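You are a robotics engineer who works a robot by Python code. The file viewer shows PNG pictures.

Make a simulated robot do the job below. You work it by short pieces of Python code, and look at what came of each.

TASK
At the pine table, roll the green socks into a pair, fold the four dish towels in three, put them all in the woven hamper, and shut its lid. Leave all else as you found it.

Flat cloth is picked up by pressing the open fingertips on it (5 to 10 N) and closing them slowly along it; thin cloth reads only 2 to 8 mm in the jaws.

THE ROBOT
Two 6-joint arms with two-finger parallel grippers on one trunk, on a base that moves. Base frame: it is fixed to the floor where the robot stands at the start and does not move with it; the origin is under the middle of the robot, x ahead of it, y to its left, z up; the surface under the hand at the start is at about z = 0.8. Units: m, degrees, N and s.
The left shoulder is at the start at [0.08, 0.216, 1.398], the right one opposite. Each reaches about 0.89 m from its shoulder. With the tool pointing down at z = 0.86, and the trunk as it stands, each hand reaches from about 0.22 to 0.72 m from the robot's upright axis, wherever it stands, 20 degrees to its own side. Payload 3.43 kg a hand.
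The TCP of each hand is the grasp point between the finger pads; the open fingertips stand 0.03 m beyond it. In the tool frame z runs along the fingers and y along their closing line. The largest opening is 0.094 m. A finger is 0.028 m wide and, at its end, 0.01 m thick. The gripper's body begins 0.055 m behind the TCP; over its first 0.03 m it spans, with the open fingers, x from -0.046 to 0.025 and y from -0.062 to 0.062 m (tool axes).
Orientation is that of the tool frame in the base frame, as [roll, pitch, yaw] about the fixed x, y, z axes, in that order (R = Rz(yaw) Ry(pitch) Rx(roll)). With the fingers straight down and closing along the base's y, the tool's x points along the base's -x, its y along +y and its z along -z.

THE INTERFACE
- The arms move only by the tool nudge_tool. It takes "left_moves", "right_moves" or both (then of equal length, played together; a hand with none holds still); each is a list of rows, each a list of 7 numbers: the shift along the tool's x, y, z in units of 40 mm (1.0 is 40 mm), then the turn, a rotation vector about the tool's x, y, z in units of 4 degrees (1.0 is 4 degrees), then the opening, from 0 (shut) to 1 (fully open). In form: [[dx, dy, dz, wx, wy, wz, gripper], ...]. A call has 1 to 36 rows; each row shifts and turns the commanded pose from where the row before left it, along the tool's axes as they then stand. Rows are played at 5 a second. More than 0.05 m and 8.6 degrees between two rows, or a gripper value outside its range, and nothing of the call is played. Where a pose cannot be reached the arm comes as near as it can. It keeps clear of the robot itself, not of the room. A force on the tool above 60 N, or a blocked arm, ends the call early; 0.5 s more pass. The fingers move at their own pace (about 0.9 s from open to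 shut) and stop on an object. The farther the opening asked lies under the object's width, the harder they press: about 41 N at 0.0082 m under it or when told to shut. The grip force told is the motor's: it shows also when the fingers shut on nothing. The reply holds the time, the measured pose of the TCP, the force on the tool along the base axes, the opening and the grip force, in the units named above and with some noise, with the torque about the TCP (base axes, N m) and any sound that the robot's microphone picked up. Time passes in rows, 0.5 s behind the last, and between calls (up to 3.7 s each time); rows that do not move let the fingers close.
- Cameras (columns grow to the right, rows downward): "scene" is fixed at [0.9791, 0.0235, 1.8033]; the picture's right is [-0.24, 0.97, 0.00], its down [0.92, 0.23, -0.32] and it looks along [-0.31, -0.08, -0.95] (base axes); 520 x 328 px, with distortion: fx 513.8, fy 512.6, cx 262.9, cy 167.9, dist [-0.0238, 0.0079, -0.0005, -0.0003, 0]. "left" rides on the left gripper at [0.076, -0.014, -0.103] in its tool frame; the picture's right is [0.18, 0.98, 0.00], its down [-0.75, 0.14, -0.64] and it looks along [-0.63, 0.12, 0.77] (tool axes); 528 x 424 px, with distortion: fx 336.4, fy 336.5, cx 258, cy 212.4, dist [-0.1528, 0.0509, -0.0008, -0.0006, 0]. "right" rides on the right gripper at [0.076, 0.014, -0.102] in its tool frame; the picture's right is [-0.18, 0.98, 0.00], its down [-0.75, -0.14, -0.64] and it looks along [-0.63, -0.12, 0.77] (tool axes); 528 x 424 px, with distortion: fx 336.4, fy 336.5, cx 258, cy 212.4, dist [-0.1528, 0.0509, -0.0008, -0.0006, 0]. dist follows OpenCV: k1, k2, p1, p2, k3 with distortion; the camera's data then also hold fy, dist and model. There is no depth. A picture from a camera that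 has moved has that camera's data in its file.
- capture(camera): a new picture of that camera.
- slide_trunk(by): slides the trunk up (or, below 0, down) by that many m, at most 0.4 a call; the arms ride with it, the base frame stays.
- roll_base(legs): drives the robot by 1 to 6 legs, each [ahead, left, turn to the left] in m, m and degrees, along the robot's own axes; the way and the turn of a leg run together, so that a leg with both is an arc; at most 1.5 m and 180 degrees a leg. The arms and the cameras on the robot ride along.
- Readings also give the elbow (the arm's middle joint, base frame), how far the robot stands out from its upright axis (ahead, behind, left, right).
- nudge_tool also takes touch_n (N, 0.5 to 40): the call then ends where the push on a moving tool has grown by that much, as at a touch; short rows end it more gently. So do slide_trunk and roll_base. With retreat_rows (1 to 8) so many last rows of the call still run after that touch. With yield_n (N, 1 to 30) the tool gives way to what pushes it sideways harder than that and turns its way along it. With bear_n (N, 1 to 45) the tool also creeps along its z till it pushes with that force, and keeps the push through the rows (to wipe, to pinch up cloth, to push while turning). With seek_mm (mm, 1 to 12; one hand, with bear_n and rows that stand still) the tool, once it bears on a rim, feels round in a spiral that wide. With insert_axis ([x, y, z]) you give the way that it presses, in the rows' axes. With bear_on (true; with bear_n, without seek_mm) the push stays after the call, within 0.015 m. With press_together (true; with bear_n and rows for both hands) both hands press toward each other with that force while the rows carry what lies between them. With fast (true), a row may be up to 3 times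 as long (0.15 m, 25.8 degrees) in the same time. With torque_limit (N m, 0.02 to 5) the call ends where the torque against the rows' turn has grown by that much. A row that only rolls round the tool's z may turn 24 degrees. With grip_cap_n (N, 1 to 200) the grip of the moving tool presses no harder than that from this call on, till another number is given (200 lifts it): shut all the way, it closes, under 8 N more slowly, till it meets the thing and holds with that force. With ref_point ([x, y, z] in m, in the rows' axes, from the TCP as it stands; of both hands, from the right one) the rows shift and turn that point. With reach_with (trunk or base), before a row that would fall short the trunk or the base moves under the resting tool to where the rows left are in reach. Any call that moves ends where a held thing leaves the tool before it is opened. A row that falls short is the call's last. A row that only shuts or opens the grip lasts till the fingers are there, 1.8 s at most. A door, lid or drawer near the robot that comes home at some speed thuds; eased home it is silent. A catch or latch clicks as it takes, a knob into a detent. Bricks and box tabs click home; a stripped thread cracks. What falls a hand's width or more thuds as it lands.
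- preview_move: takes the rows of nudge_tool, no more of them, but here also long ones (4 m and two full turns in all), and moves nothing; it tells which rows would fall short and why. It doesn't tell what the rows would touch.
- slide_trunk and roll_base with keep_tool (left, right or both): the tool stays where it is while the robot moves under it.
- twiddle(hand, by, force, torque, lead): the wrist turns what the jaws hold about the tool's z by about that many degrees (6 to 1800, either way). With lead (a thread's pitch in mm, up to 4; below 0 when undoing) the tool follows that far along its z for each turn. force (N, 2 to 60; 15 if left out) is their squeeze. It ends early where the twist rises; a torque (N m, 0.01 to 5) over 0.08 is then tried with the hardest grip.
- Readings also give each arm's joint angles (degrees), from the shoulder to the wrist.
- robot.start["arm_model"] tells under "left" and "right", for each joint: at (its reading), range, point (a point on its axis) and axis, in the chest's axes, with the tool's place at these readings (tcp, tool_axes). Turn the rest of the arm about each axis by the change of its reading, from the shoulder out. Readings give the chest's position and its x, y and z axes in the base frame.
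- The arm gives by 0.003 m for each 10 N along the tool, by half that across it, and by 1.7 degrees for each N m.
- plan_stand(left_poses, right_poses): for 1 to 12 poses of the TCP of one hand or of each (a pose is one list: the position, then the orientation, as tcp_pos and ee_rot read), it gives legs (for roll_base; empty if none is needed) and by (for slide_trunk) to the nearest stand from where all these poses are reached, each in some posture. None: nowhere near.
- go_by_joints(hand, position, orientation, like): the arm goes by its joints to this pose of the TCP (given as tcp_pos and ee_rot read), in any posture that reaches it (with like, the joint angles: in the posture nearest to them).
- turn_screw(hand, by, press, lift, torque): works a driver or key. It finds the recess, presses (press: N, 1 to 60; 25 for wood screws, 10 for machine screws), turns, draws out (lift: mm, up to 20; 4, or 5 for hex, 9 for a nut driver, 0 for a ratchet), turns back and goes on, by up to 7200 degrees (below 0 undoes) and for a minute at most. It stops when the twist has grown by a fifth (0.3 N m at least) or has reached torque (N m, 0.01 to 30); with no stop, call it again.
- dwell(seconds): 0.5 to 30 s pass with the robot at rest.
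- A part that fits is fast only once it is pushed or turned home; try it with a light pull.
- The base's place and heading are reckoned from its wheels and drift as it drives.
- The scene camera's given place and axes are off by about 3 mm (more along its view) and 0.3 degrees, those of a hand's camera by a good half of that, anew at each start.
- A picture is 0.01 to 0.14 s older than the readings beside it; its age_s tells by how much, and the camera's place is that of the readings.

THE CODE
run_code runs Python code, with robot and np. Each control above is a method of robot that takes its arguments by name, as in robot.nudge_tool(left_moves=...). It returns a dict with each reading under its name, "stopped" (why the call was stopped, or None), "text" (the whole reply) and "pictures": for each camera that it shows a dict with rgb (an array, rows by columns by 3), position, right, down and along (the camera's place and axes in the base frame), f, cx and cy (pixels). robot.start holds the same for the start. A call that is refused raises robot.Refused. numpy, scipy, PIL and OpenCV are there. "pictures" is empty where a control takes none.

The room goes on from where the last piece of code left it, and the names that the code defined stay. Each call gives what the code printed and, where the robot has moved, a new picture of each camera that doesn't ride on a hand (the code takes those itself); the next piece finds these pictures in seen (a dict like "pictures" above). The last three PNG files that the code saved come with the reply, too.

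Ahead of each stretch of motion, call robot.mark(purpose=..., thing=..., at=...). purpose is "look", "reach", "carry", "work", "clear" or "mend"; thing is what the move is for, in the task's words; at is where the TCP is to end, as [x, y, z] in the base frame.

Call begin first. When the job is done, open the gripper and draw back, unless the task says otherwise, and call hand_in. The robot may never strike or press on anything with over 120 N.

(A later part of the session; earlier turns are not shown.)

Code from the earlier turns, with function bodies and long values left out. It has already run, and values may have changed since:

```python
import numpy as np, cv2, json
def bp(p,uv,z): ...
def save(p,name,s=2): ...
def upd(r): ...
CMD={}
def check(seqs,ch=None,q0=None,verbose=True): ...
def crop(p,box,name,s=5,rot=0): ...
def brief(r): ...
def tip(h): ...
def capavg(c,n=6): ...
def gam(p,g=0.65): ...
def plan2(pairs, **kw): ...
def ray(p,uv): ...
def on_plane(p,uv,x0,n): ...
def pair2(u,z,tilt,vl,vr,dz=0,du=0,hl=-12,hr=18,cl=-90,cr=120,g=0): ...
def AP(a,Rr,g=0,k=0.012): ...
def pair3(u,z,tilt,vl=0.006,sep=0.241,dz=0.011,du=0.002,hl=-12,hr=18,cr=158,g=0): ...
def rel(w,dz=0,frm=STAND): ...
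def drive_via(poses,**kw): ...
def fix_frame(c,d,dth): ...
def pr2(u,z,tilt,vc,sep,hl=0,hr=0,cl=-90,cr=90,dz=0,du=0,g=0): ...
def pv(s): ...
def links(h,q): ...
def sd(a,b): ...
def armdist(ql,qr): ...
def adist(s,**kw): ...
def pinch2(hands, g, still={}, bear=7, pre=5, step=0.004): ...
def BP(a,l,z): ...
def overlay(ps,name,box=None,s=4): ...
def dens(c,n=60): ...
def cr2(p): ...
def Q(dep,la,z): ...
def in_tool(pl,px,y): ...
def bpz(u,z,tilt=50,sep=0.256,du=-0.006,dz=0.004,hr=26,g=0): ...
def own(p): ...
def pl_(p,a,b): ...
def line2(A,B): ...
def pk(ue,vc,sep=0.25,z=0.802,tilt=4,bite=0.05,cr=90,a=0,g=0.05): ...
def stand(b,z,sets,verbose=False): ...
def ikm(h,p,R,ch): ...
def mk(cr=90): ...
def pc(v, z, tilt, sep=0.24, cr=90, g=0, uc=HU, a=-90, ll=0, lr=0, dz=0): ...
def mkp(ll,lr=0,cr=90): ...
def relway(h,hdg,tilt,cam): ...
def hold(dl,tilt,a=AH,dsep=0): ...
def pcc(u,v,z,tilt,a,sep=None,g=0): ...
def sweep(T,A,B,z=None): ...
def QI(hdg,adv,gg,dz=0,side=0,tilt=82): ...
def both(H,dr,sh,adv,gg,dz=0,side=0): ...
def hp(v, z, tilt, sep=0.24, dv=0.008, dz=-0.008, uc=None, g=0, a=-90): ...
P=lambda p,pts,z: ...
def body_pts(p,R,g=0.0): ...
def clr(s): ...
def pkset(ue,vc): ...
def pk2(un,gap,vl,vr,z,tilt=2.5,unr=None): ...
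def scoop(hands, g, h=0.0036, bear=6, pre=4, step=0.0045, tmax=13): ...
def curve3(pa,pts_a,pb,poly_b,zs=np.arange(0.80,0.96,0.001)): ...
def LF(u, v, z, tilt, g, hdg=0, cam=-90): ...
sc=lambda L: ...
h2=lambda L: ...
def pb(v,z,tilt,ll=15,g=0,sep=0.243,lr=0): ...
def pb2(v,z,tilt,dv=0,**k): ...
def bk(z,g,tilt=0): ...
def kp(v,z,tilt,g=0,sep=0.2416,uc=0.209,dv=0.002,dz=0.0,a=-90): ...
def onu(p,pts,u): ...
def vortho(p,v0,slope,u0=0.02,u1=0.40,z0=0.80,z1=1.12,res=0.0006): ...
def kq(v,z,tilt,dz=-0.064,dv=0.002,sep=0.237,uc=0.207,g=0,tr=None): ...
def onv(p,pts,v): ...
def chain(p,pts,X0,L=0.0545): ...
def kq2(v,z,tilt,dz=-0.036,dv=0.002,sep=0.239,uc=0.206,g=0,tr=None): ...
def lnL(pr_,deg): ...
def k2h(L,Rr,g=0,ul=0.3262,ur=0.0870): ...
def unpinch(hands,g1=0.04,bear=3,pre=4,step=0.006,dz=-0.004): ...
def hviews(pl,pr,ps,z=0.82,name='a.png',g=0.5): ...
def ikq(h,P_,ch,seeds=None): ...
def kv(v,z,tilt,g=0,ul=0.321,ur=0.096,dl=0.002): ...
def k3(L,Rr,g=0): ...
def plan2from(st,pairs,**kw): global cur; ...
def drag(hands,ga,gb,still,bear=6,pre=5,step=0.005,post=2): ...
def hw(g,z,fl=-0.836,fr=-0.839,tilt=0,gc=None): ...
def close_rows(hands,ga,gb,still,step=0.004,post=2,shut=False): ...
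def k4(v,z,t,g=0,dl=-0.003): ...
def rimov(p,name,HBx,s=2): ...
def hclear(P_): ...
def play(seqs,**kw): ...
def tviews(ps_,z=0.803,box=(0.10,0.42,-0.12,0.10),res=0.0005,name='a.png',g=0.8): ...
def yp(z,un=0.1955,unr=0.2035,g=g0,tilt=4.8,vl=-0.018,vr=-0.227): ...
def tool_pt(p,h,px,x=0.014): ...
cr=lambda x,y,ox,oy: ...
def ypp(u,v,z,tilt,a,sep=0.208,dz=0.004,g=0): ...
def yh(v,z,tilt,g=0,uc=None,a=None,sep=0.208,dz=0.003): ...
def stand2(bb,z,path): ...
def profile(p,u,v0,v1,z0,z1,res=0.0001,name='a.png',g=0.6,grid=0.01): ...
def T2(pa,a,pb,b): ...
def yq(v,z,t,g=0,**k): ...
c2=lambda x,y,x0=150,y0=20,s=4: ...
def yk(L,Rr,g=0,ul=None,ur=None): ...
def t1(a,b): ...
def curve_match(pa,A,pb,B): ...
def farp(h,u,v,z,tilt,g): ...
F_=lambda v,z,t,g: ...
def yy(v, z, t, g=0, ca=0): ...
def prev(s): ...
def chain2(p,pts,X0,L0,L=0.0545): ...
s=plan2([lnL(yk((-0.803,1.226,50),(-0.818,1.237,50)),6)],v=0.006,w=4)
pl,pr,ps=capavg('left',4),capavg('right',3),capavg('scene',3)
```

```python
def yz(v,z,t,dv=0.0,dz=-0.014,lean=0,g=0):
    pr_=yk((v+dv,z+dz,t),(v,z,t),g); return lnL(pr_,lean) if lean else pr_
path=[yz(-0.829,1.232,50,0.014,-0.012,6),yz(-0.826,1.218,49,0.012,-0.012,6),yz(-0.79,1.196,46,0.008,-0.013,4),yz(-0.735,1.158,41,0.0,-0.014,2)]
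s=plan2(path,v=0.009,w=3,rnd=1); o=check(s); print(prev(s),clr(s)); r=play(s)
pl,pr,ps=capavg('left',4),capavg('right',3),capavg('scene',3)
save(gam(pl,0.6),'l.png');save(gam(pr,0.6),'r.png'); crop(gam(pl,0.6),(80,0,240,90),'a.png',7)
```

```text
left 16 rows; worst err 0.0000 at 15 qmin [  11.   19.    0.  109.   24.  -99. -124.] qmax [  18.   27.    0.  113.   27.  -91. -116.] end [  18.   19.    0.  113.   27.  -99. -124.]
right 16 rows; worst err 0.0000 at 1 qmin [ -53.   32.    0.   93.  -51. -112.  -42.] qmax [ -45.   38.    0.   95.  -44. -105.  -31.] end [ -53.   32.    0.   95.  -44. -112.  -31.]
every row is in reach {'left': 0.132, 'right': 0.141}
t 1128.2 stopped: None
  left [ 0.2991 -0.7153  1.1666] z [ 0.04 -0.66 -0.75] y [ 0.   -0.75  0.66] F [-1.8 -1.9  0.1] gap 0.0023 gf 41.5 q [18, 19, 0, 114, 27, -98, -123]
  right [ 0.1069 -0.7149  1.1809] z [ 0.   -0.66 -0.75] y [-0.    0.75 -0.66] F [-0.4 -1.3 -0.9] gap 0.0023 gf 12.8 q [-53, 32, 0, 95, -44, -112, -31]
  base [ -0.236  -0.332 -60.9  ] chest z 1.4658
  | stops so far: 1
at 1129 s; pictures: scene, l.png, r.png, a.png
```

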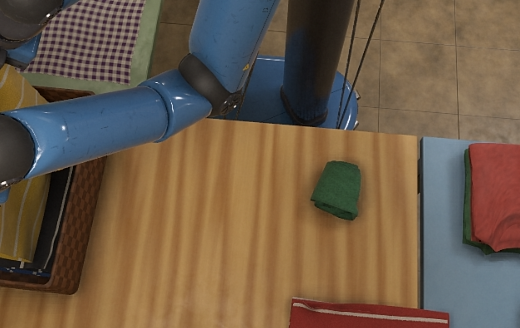

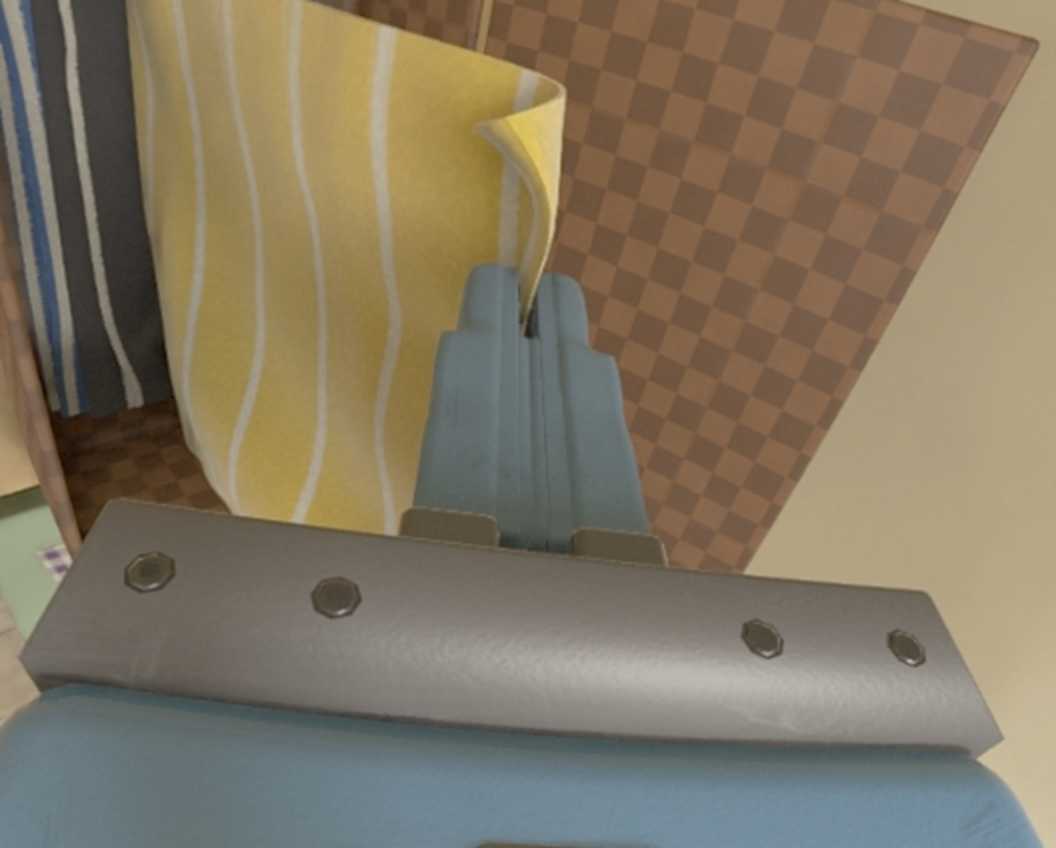

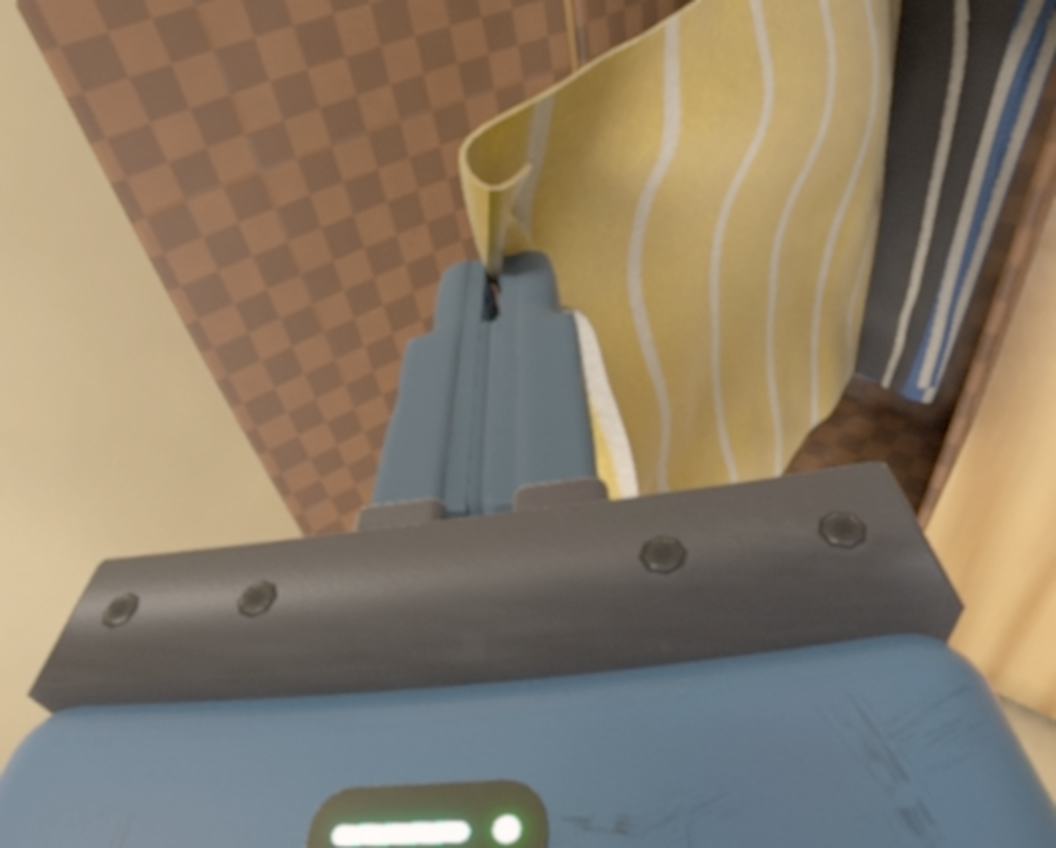

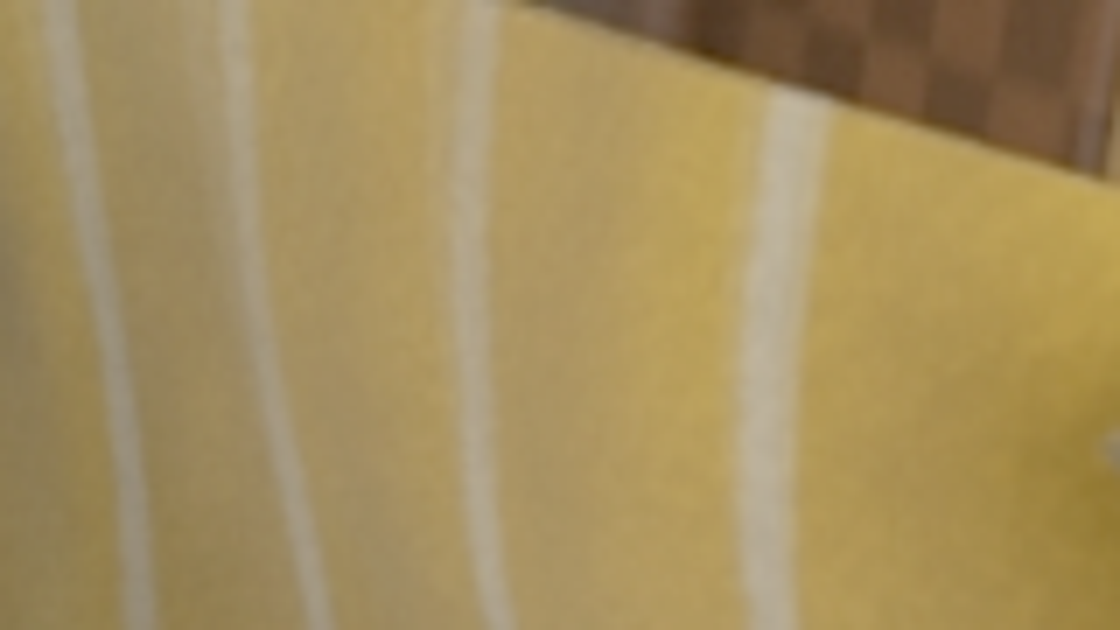

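```python
print(tip('left'),tip('right'))
print(chain2(pl,[(508,210),(378,150),(296,110),(236,100),(189,90),(148,90)],tip('left'),0.027))
print(chain2(pr,[(525,190),(640,230),(720,220),(785,220),(845,200)],tip('right'),0.046))
print(P(pl,[(130,10),(136,130),(155,260),(172,380)],0.825),P(pr,[(900,10),(888,150),(872,270),(855,375)],0.825))
print(P(pl,[(312,1),(358,14)],0.812))
print(np.array([bp(ps,b,0.825)[0].round(3) for b in [(31,262),(38,235),(44,208),(49,185)]]))
crop(gam(ps,0.6),(0,120,110,300),'a.png',5)
```

```text
[ 0.3004 -0.7351  1.1441] [ 0.1069 -0.7346  1.1583]
[[-0.735  1.144]
 [-0.75   1.121]
 [-0.746  1.067]
 [-0.747  1.013]
 [-0.748  0.958]
 [-0.748  0.904]
 [-0.745  0.849]]
[[-0.735  1.158]
 [-0.762  1.121]
 [-0.763  1.067]
 [-0.761  1.012]
 [-0.755  0.958]
 [-0.744  0.905]]
[array([ 0.312, -0.746,  0.825]), array([ 0.251, -0.743,  0.825]), array([ 0.17 , -0.746,  0.825]), array([ 0.078, -0.747,  0.825])] [array([ 0.108, -0.748,  0.825]), array([ 0.185, -0.746,  0.825]), array([ 0.265, -0.745,  0.825]), array([ 0.353, -0.746,  0.825])]
[array([ 0.321, -0.857,  0.812]), array([ 0.315, -0.89 ,  0.812])]
[[ 0.335 -0.747  0.825]
 [ 0.282 -0.745  0.825]
 [ 0.228 -0.745  0.825]
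 [ 0.181 -0.746  0.825]]
at 1129 s; pictures: a.png
```

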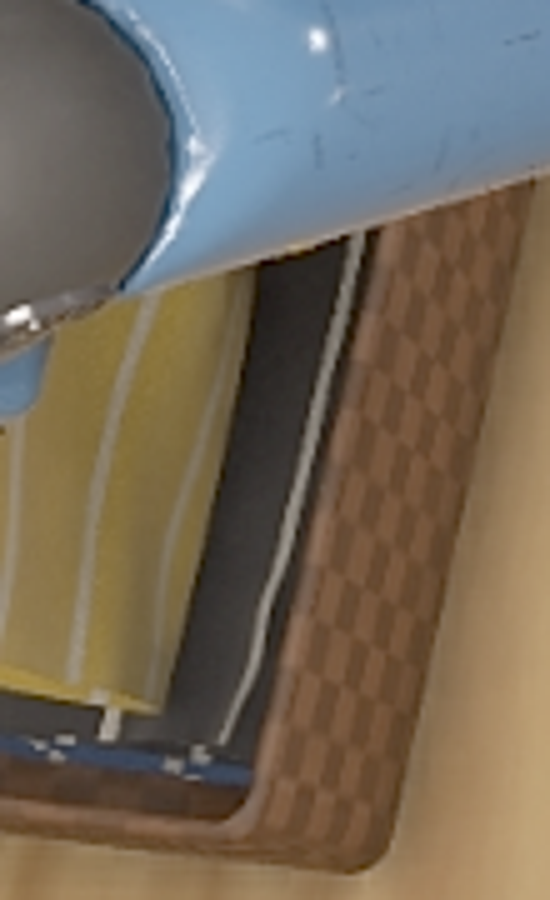

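```python
psa=capavg('scene',8)
print(bp(psa,(98/5-.4,120+697/5-.4),0.821)[0].round(3), bp(psa,(108/5-.4,120+730/5-.4),0.819)[0].round(3))
crop(gam(psa,0.6),(0,235,60,285),'a.png',14)
```

```text
[ 0.331 -0.773  0.821] [ 0.342 -0.767  0.819]
at 1129 s; pictures: a.png
```

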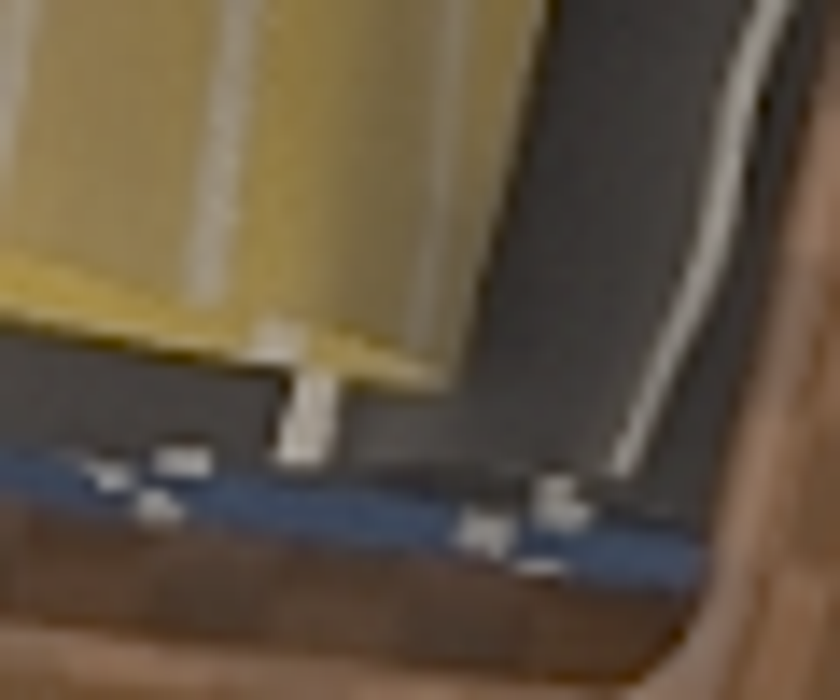

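```python
path=[yz(-0.704,1.126,37,-0.002,-0.015,1),yz(-0.701,1.108,35,-0.002,-0.015),yz(-0.722,1.084,34,0,-0.015),yz(-0.765,1.04,32,0,-0.015)]
s=plan2(path,v=0.011,w=3,rnd=1); o=check(s); print(prev(s),clr(s)); r=play(s)
pl,pr,ps=capavg('left',4),capavg('right',3),capavg('scene',3)
save(gam(pl,0.6),'l.png');save(gam(pr,0.6),'r.png'); crop(gam(ps,0.6),(0,120,110,300),'a.png',5)
```

```text
left 15 rows; worst err 0.0000 at 0 qmin [  13.   16.    0.   93.   21. -101. -129.] qmax [  20.   19.    0.  114.   27.  -88. -124.] end [  13.   19.    0.   93.   21.  -88. -128.]
right 15 rows; worst err 0.0000 at 1 qmin [ -55.   28.    0.   83.  -44. -112.  -31.] qmax [ -46.   31.    0.   95.  -31. -100.  -24.] end [ -46.   28.    0.   83.  -31. -100.  -24.]
every row is in reach {'left': 0.111, 'right': 0.123}
t 1133.2 stopped: None
  left [ 0.3009 -0.7494  1.0501] z [-0.   -0.52 -0.85] y [-0.   -0.85  0.52] F [-0.7 -0.7 -0.5] gap 0.0023 gf 40.8 q [13, 20, 0, 93, 21, -88, -128]
  right [ 0.1074 -0.7499  1.0654] z [-0.   -0.53 -0.85] y [ 0.    0.85 -0.53] F [-1.5  0.3  0.5] gap 0.0023 gf 13.3 q [-46, 28, 0, 83, -31, -100, -24]
  base [ -0.236  -0.332 -60.9  ] chest z 1.4657
  | stops so far: 1
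at 1134 s; pictures: scene, l.png, r.png, a.png
```

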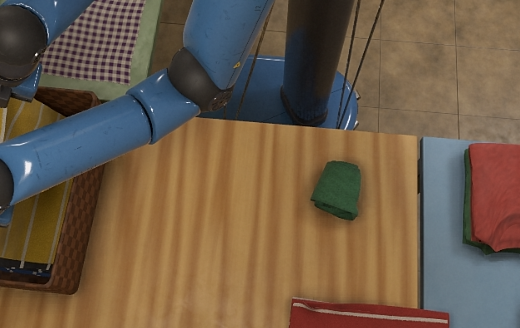

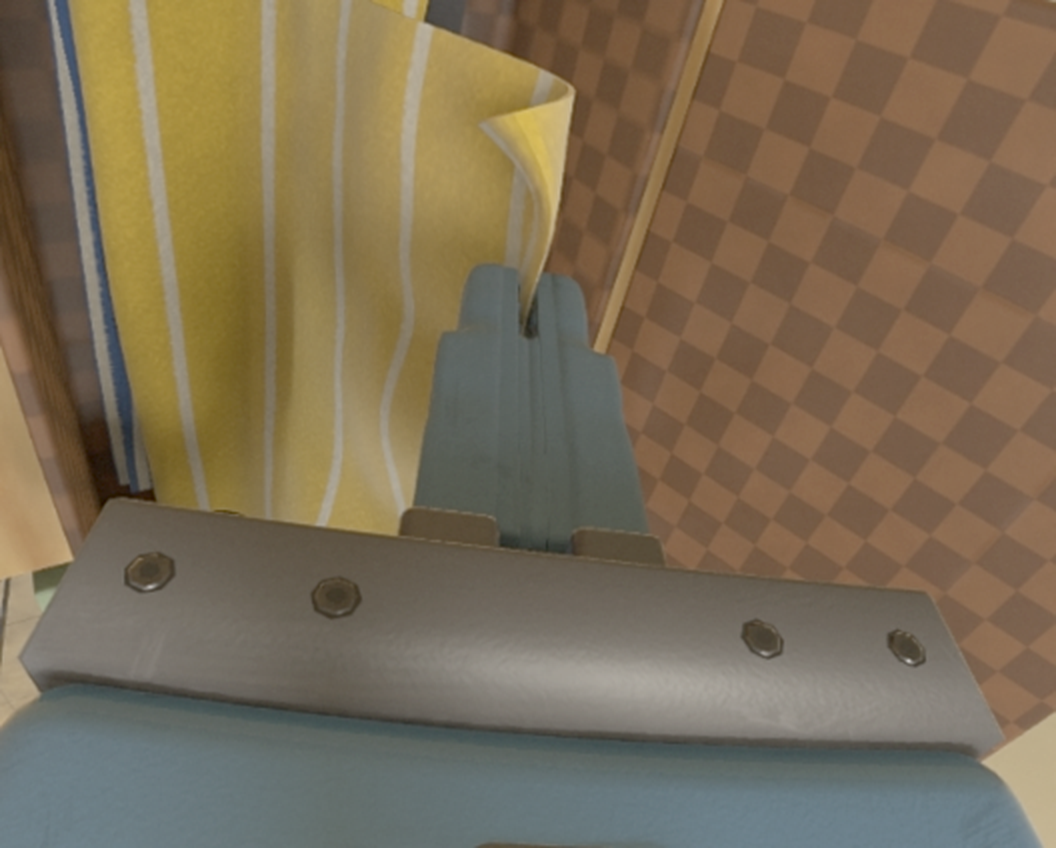

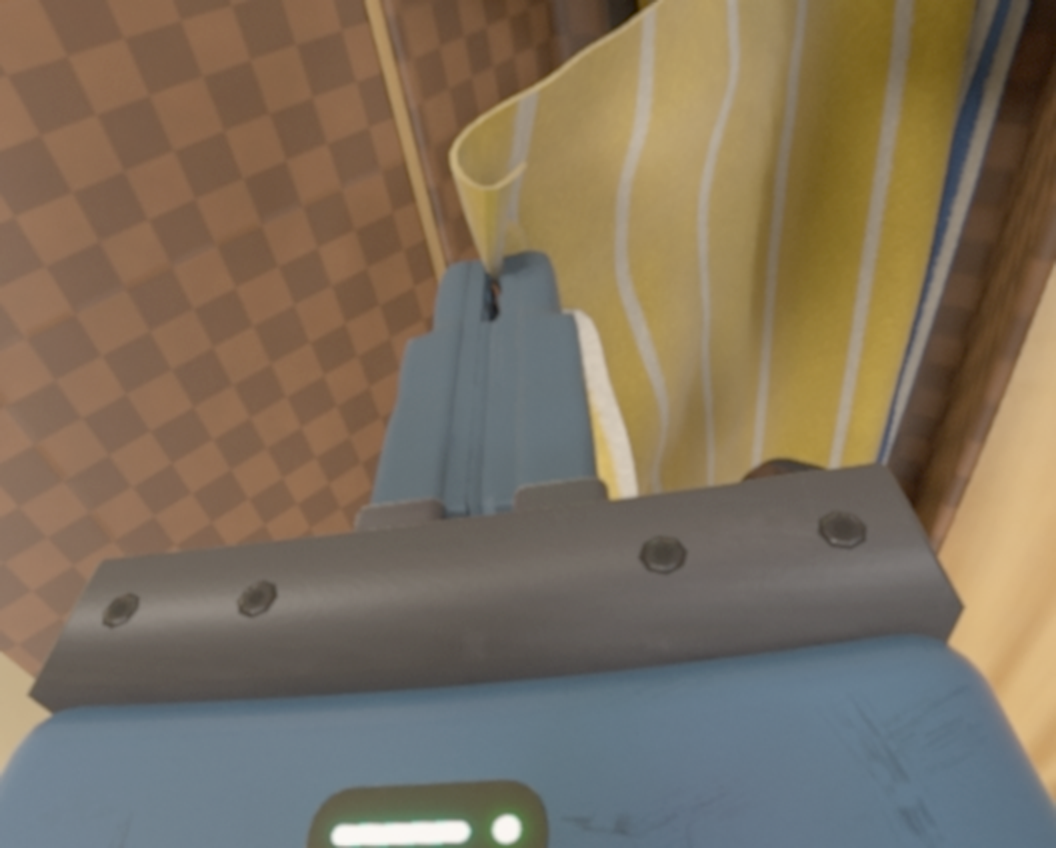

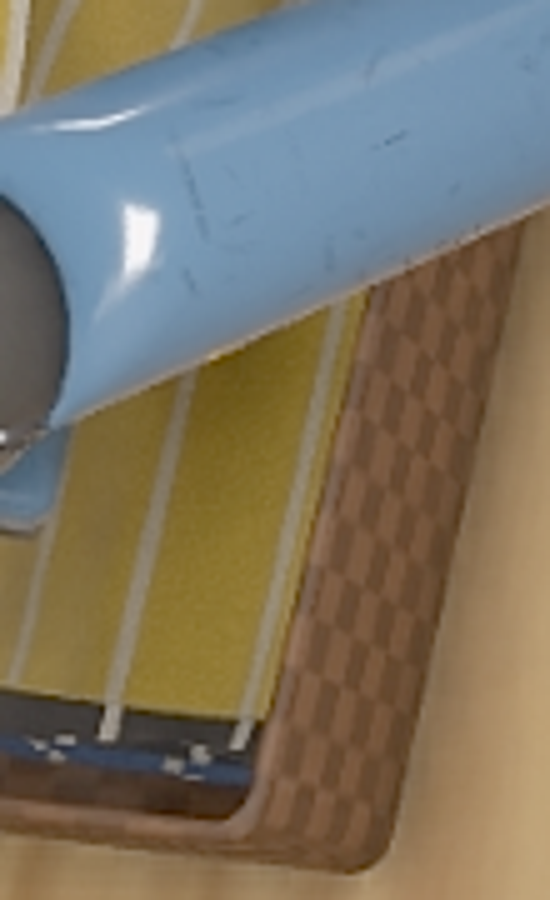

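```python
print('hem',P(pl,[(428,5),(412,5),(463,10)],0.820),P(pr,[(640,5)],0.820))
print('creaseB L',P(pl,[(72,10),(97,200),(128,360),(155,490)],0.826),'R',P(pr,[(975,10),(945,170),(912,330),(880,455)],0.826))
print('s6 L',P(pl,[(138,10),(160,250),(200,500)],0.828),'R',P(pr,[(905,10),(872,250),(837,455)],0.828))
print(chain2(pl,[(517,200),(407,170),(338,150),(268,130),(148,130)],tip('left'),0.027))
print(chain2(pr,[(515,190),(622,220),(705,220),(775,220),(877,220)],tip('right'),0.046))
```

```text
hem [array([ 0.33 , -0.836,  0.82 ]), array([ 0.329, -0.828,  0.82 ]), array([ 0.329, -0.855,  0.82 ])] [array([ 0.08 , -0.828,  0.82 ])]
creaseB L [array([ 0.321, -0.691,  0.826]), array([ 0.249, -0.688,  0.826]), array([ 0.166, -0.688,  0.826]), array([ 0.073, -0.687,  0.826])] R [array([ 0.088, -0.689,  0.826]), array([ 0.15 , -0.69 ,  0.826]), array([ 0.232, -0.691,  0.826]), array([ 0.318, -0.693,  0.826])]
s6 L [array([ 0.322, -0.713,  0.828]), array([ 0.223, -0.711,  0.828]), array([ 0.057, -0.71 ,  0.828])] R [array([ 0.087, -0.713,  0.828]), array([ 0.19 , -0.715,  0.828]), array([ 0.324, -0.717,  0.828])]
[[-0.765  1.025]
 [-0.777  1.   ]
 [-0.773  0.946]
 [-0.771  0.891]
 [-0.759  0.838]
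 [-0.714  0.807]]
[[-0.766  1.04 ]
 [-0.789  1.   ]
 [-0.785  0.946]
 [-0.775  0.892]
 [-0.759  0.84 ]
 [-0.717  0.806]]
at 1134 s; pictures: none, as the robot has not moved
```

```python
path=[yz(-0.836,0.966,30,-0.002,-0.016),yz(-0.838,0.950,29,-0.002,-0.016),yz(-0.822,0.932,26,-0.003,-0.016)]
s=plan2(path,v=0.011,w=3,rnd=1); o=check(s); print(prev(s),clr(s)); r=play(s)
pl,pr,ps=capavg('left',4),capavg('right',3),capavg('scene',3)
save(gam(pl,0.6),'l.png');save(gam(pr,0.6),'r.png'); hviews(pl,pr,ps,0.826,'t.png')
```

```text
left 14 rows; worst err 0.0000 at 10 qmin [   7.   20.    0.   61.   16.  -88. -129.] qmax [  13.   29.    0.   92.   21.  -69. -128.] end [   7.   29.    0.   61.   16.  -69. -129.]
right 14 rows; worst err 0.0000 at 10 qmin [-46.  28.   0.  60. -31. -99. -23.] qmax [-38.  31.   0.  82. -24. -81. -22.] end [-38.  31.   0.  60. -24. -81. -22.]
every row is in reach {'left': 0.04, 'right': 0.04}
t 1137.1 stopped: None
  left [ 0.3008 -0.8113  0.9428] z [-0.   -0.44 -0.9 ] y [ 0.   -0.9   0.44] F [-1.2 -2.1  0.8] gap 0.0023 gf 40.2 q [8, 29, 0, 61, 16, -69, -129]
  right [ 0.1077 -0.8079  0.9592] z [ 0.01 -0.44 -0.9 ] y [ 0.    0.9  -0.44] F [-1.4 -0.8 -0.4] gap 0.0023 gf 12.9 q [-38, 31, 0, 60, -24, -81, -22]
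  base [ -0.236  -0.332 -60.9  ] chest z 1.4658
  | stops so far: 1
at 1137 s; pictures: scene, l.png, r.png, t.png
```

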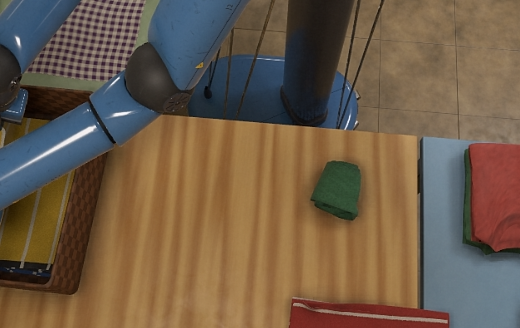

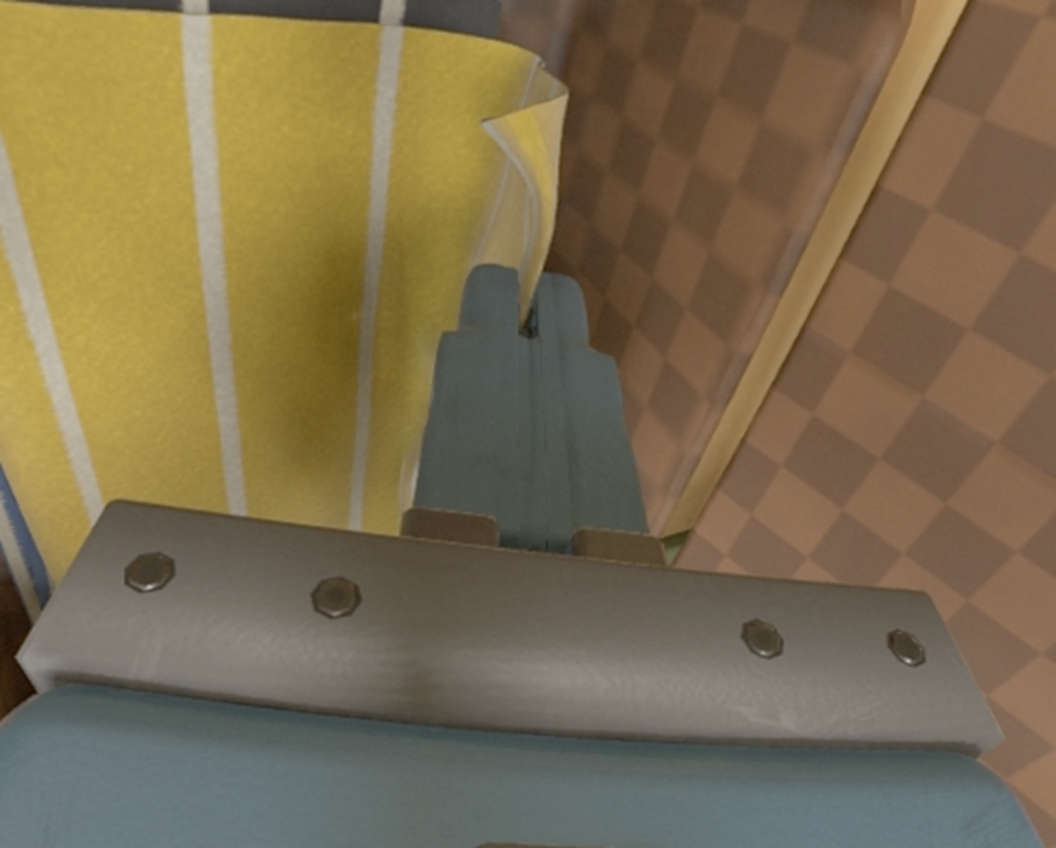

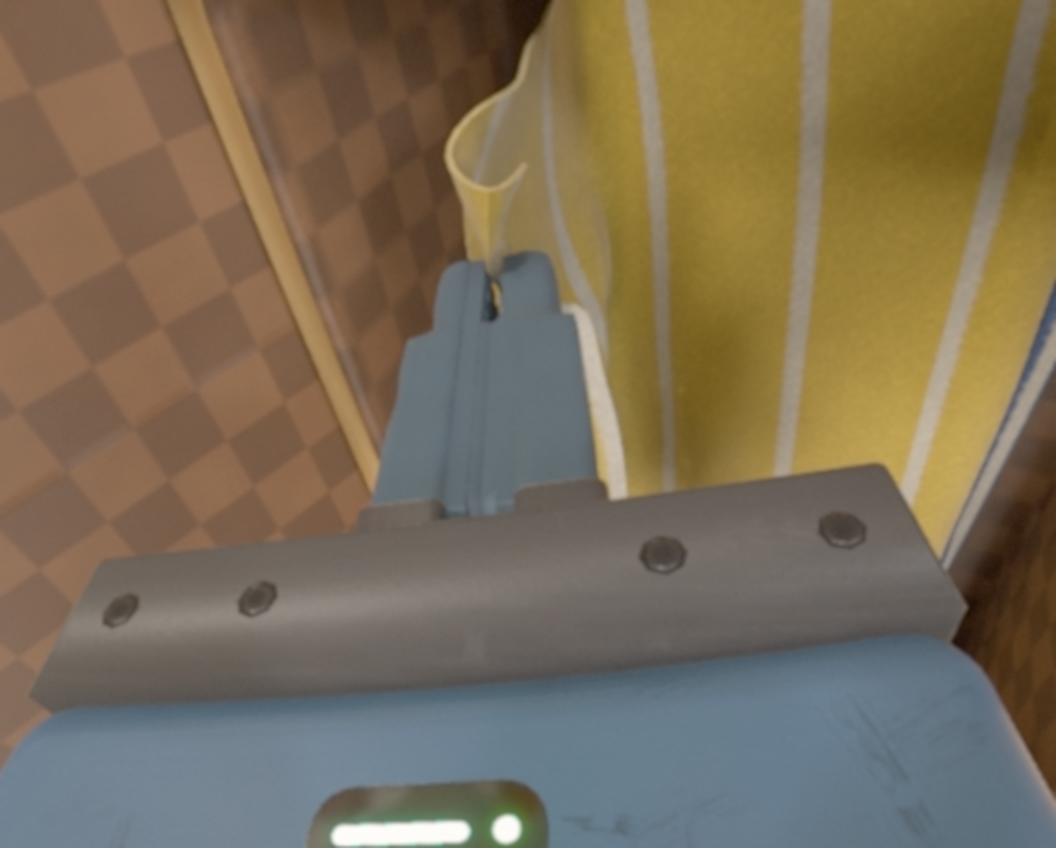

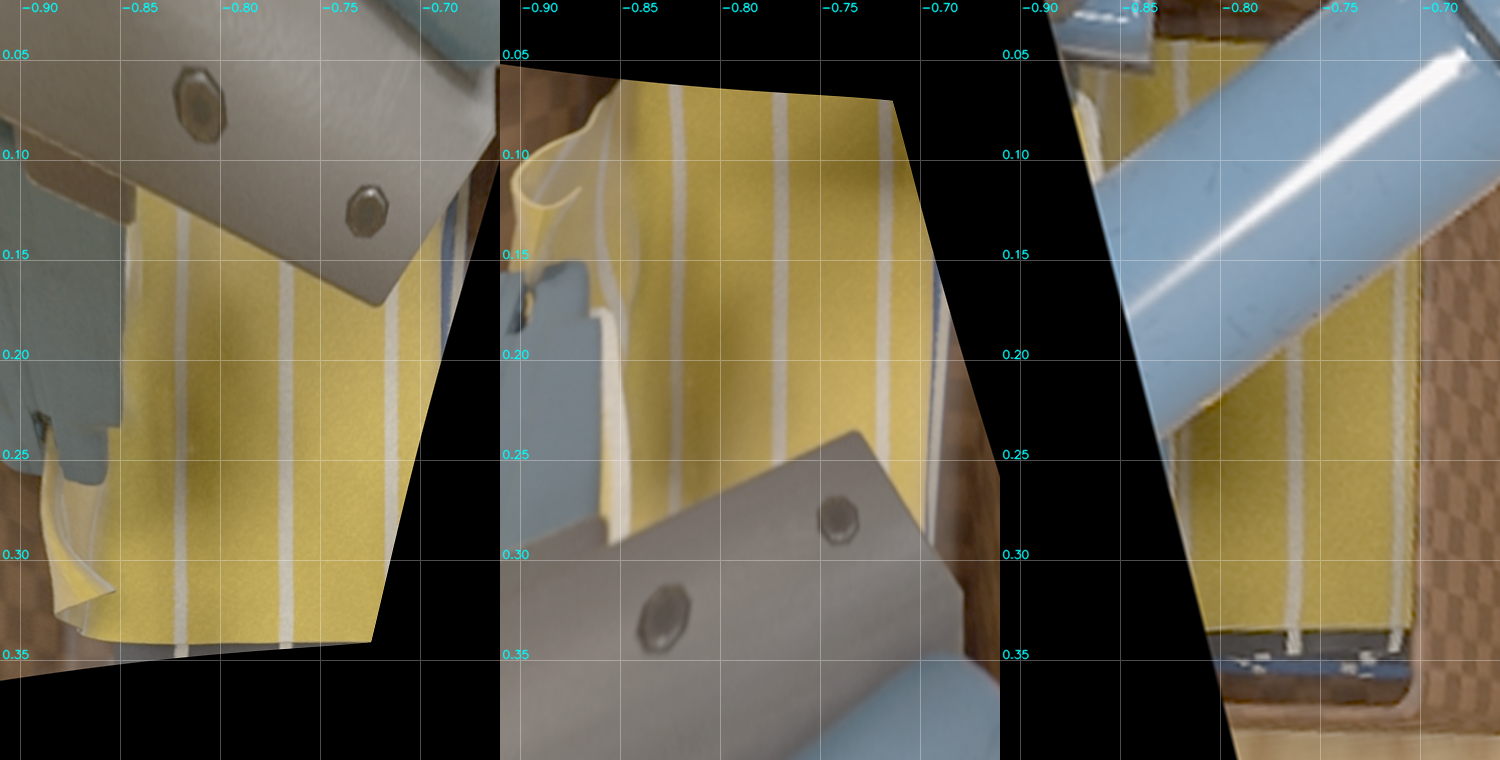

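```python
r=upd(robot.slide_trunk(by=-0.075,keep_tool='both')); CMD.clear(); brief(r)
path=[yz(-0.79,0.895,18,-0.008,-0.013),yz(-0.755,0.862,9,-0.015,-0.007),yz(-0.736,0.848,4,-0.018,-0.004)]
s=plan2(path,v=0.011,w=3,rnd=1); o=check(s); print(prev(s),clr(s),min(adist(s))); r=play(s)
pl,pr,ps=capavg('left',4),capavg('right',3),capavg('scene',3)
save(gam(pl,0.6),'l.png');save(gam(pr,0.6),'r.png'); hviews(pl,pr,ps,0.826,'t.png')
```

```text
t 1139.1 stopped: None
  left [ 0.3011 -0.8119  0.944 ] z [-0.   -0.44 -0.9 ] y [ 0.   -0.9   0.44] F [-0.6 -1.8  0.2] gap 0.0023 gf 40.4 q [8, 29, 0, 74, 15, -82, -125]
  right [ 0.1075 -0.8086  0.9597] z [ 0.01 -0.44 -0.9 ] y [ 0.    0.9  -0.44] F [-0.3 -0.5 -1.1] gap 0.0023 gf 12.7 q [-38, 31, 0, 73, -23, -93, -27]
  base [ -0.236  -0.332 -60.9  ] chest z 1.3918
  | stops so far: 1
left 12 rows; worst err 0.0000 at 10 qmin [   6.   29.    0.   62.    2.  -89. -126.] qmax [   7.   31.    0.   74.   15.  -82. -125.] end [   6.   31.    0.   62.    2.  -89. -125.]
right 12 rows; worst err 0.0000 at 10 qmin [-38.  31.   0.  62. -23. -93. -27.] qmax [-38.  31.   0.  73.  -4. -92. -24.] end [-38.  31.   0.  62.  -4. -92. -24.]
every row is in reach {'left': 0.034, 'right': 0.021} 0.148
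t 1141.8 stopped: None
  left [ 0.3009 -0.7514  0.8728] z [ 0.01 -0.07 -1.  ] y [-0.01 -1.    0.07] F [-0.2 -0.9  1.2] gap 0.0023 gf 40.9 q [6, 31, 0, 62, 2, -89, -126]
  right [ 0.1071 -0.7337  0.8769] z [-0.   -0.07 -1.  ] y [ 0.01  1.   -0.07] F [-2.7 -1.3  0. ] gap 0.0023 gf 13.6 q [-38, 31, 0, 62, -4, -92, -23]
  base [ -0.236  -0.332 -60.9  ] chest z 1.3918
  | stops so far: 1
at 1142 s; pictures: scene, l.png, r.png, t.png
```

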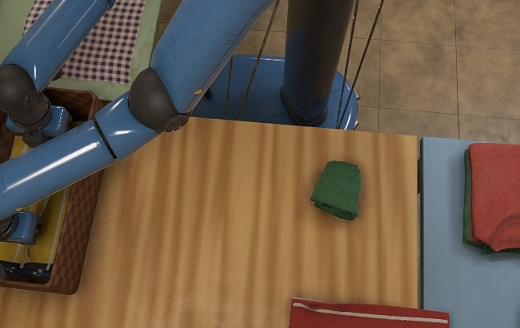

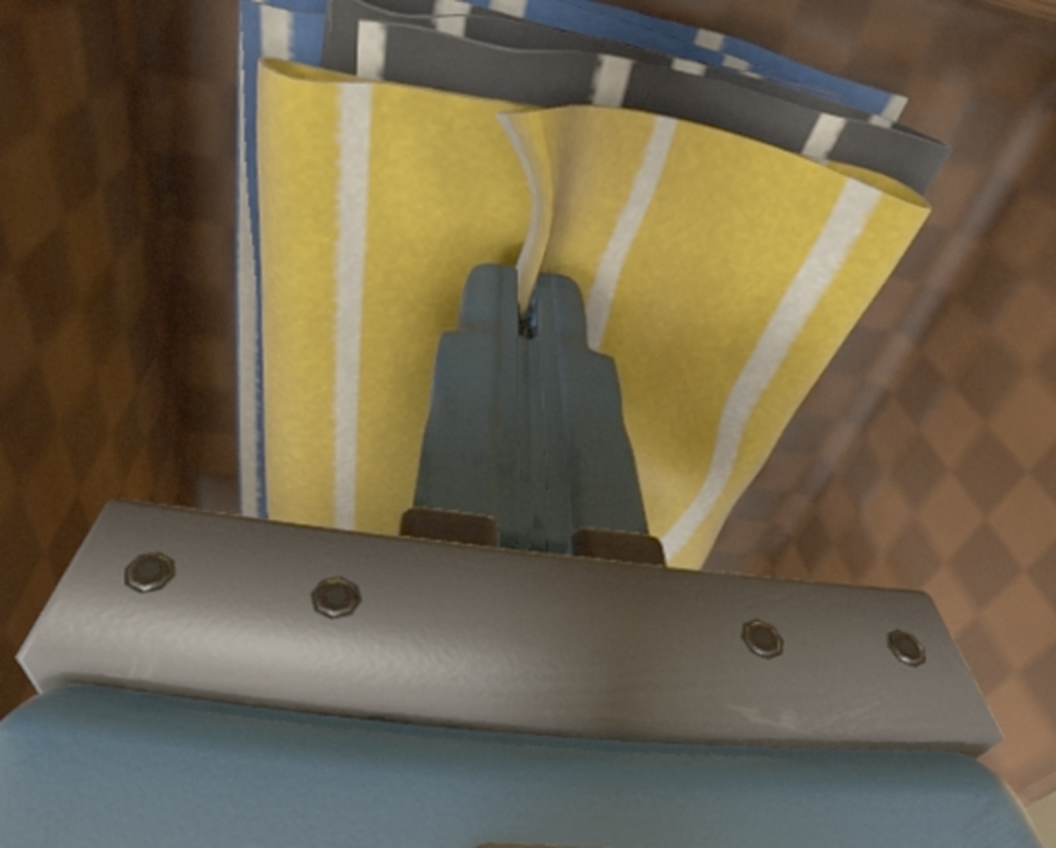

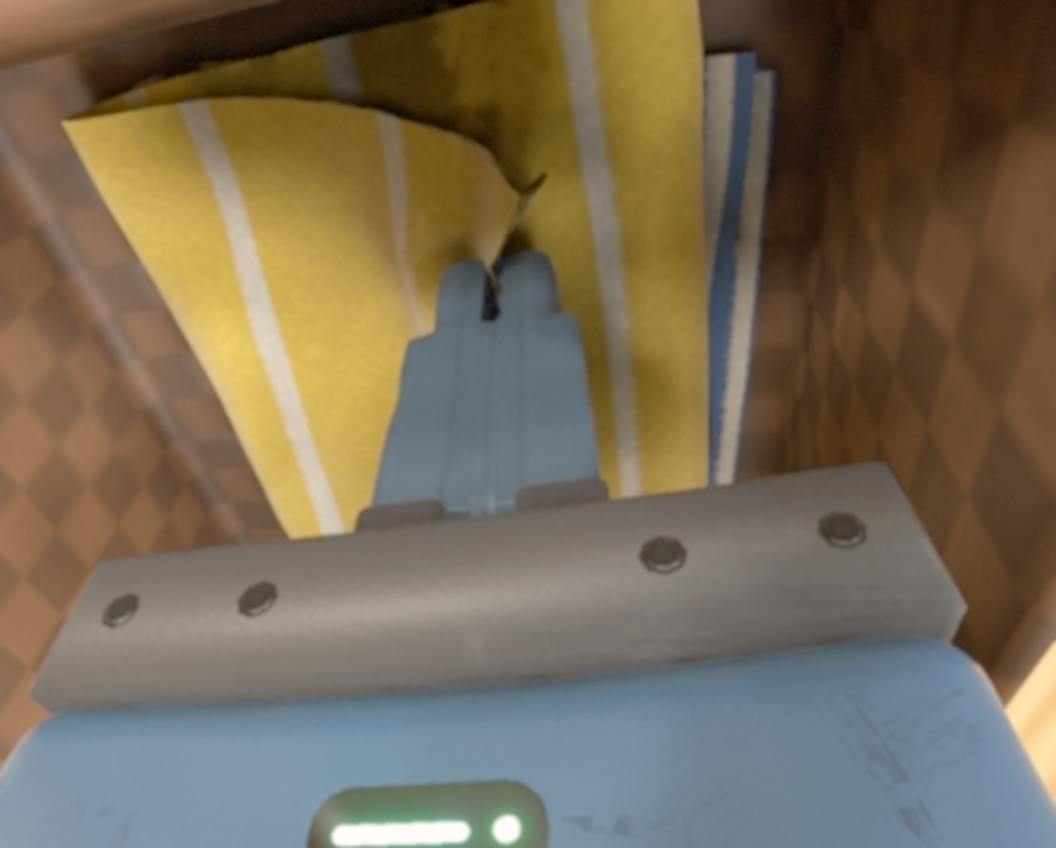

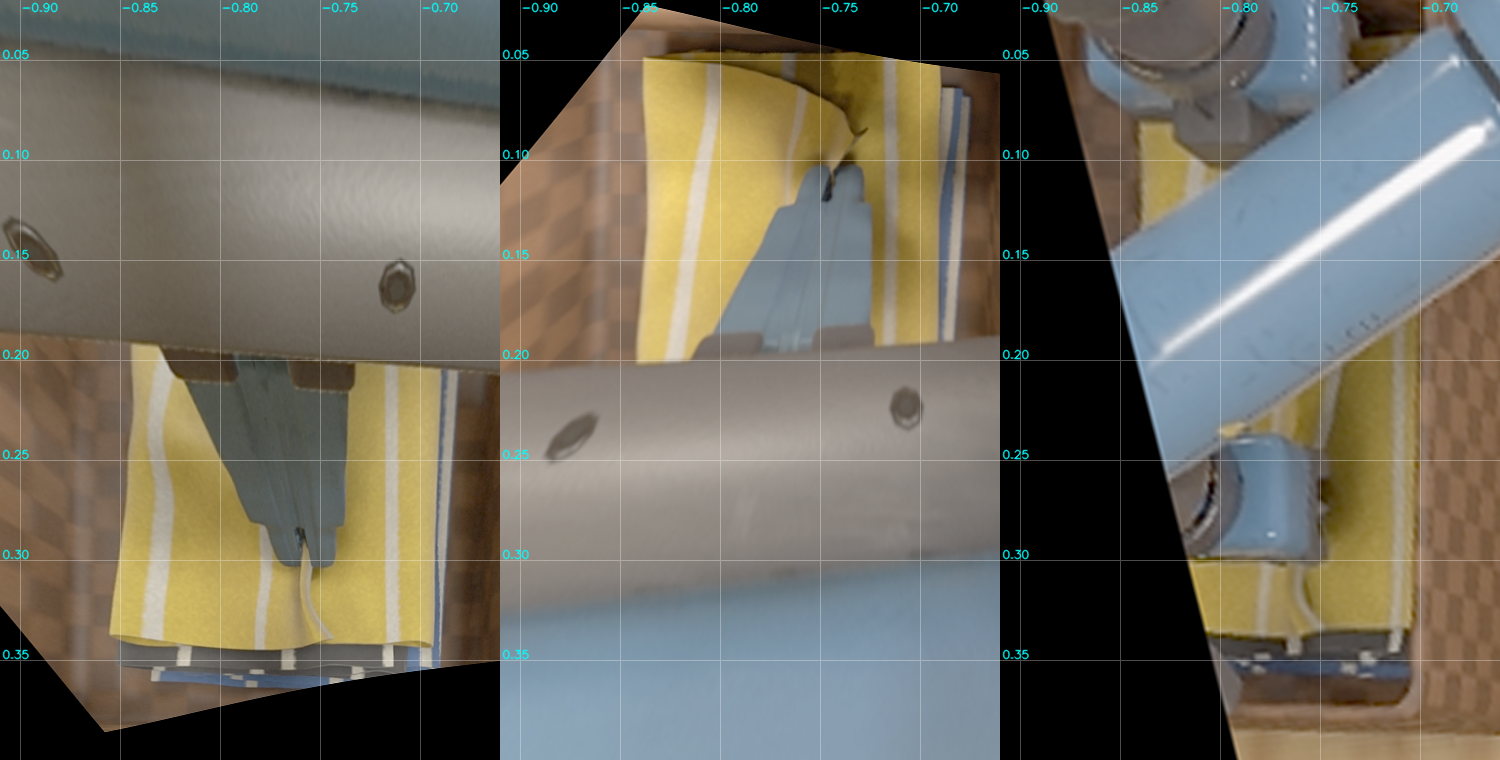

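```python
s=plan2([yk((-0.729,0.831,0),(-0.709,0.833,-5))],v=0.007,w=3,rnd=1); o=check(s); print(prev(s),clr(s),min(adist(s))); r=play(s)
pl,pr,ps=capavg('left',4),capavg('right',3),capavg('scene',3)
save(gam(pl,0.6),'l.png');save(gam(pr,0.6),'r.png'); hviews(pl,pr,ps,0.826,'t.png')
```

```text
left 5 rows; worst err 0.0000 at 0 qmin [   6.   30.    0.   61.   -0.  -91. -126.] qmax [   7.   31.    0.   62.    2.  -89. -125.] end [   7.   30.    0.   61.   -0.  -91. -126.]
right 5 rows; worst err 0.0000 at 3 qmin [-38.  31.   0.  57.  -3. -92. -24.] qmax [-37.  32.   0.  62.   5. -92. -23.] end [-37.  32.   0.  57.   5. -92. -24.]
every row is in reach {'left': 0.015, 'right': 0.007} 0.148
t 1143.6 stopped: None
  left [ 0.3013 -0.7299  0.8611] z [-0.  0. -1.] y [ 0. -1. -0.] F [-0.5 -2.1  1.6] gap 0.0023 gf 40.9 q [7, 30, 0, 61, 0, -91, -126]
  right [ 0.107  -0.7117  0.8634] z [-0.01  0.09 -1.  ] y [-0.    1.    0.09] F [-1.9 -2.4 -0.5] gap 0.0023 gf 13.1 q [-37, 33, 0, 57, 4, -92, -24]
  base [ -0.236  -0.332 -60.9  ] chest z 1.3918
  | stops so far: 1
at 1144 s; pictures: scene, l.png, r.png, t.png
```

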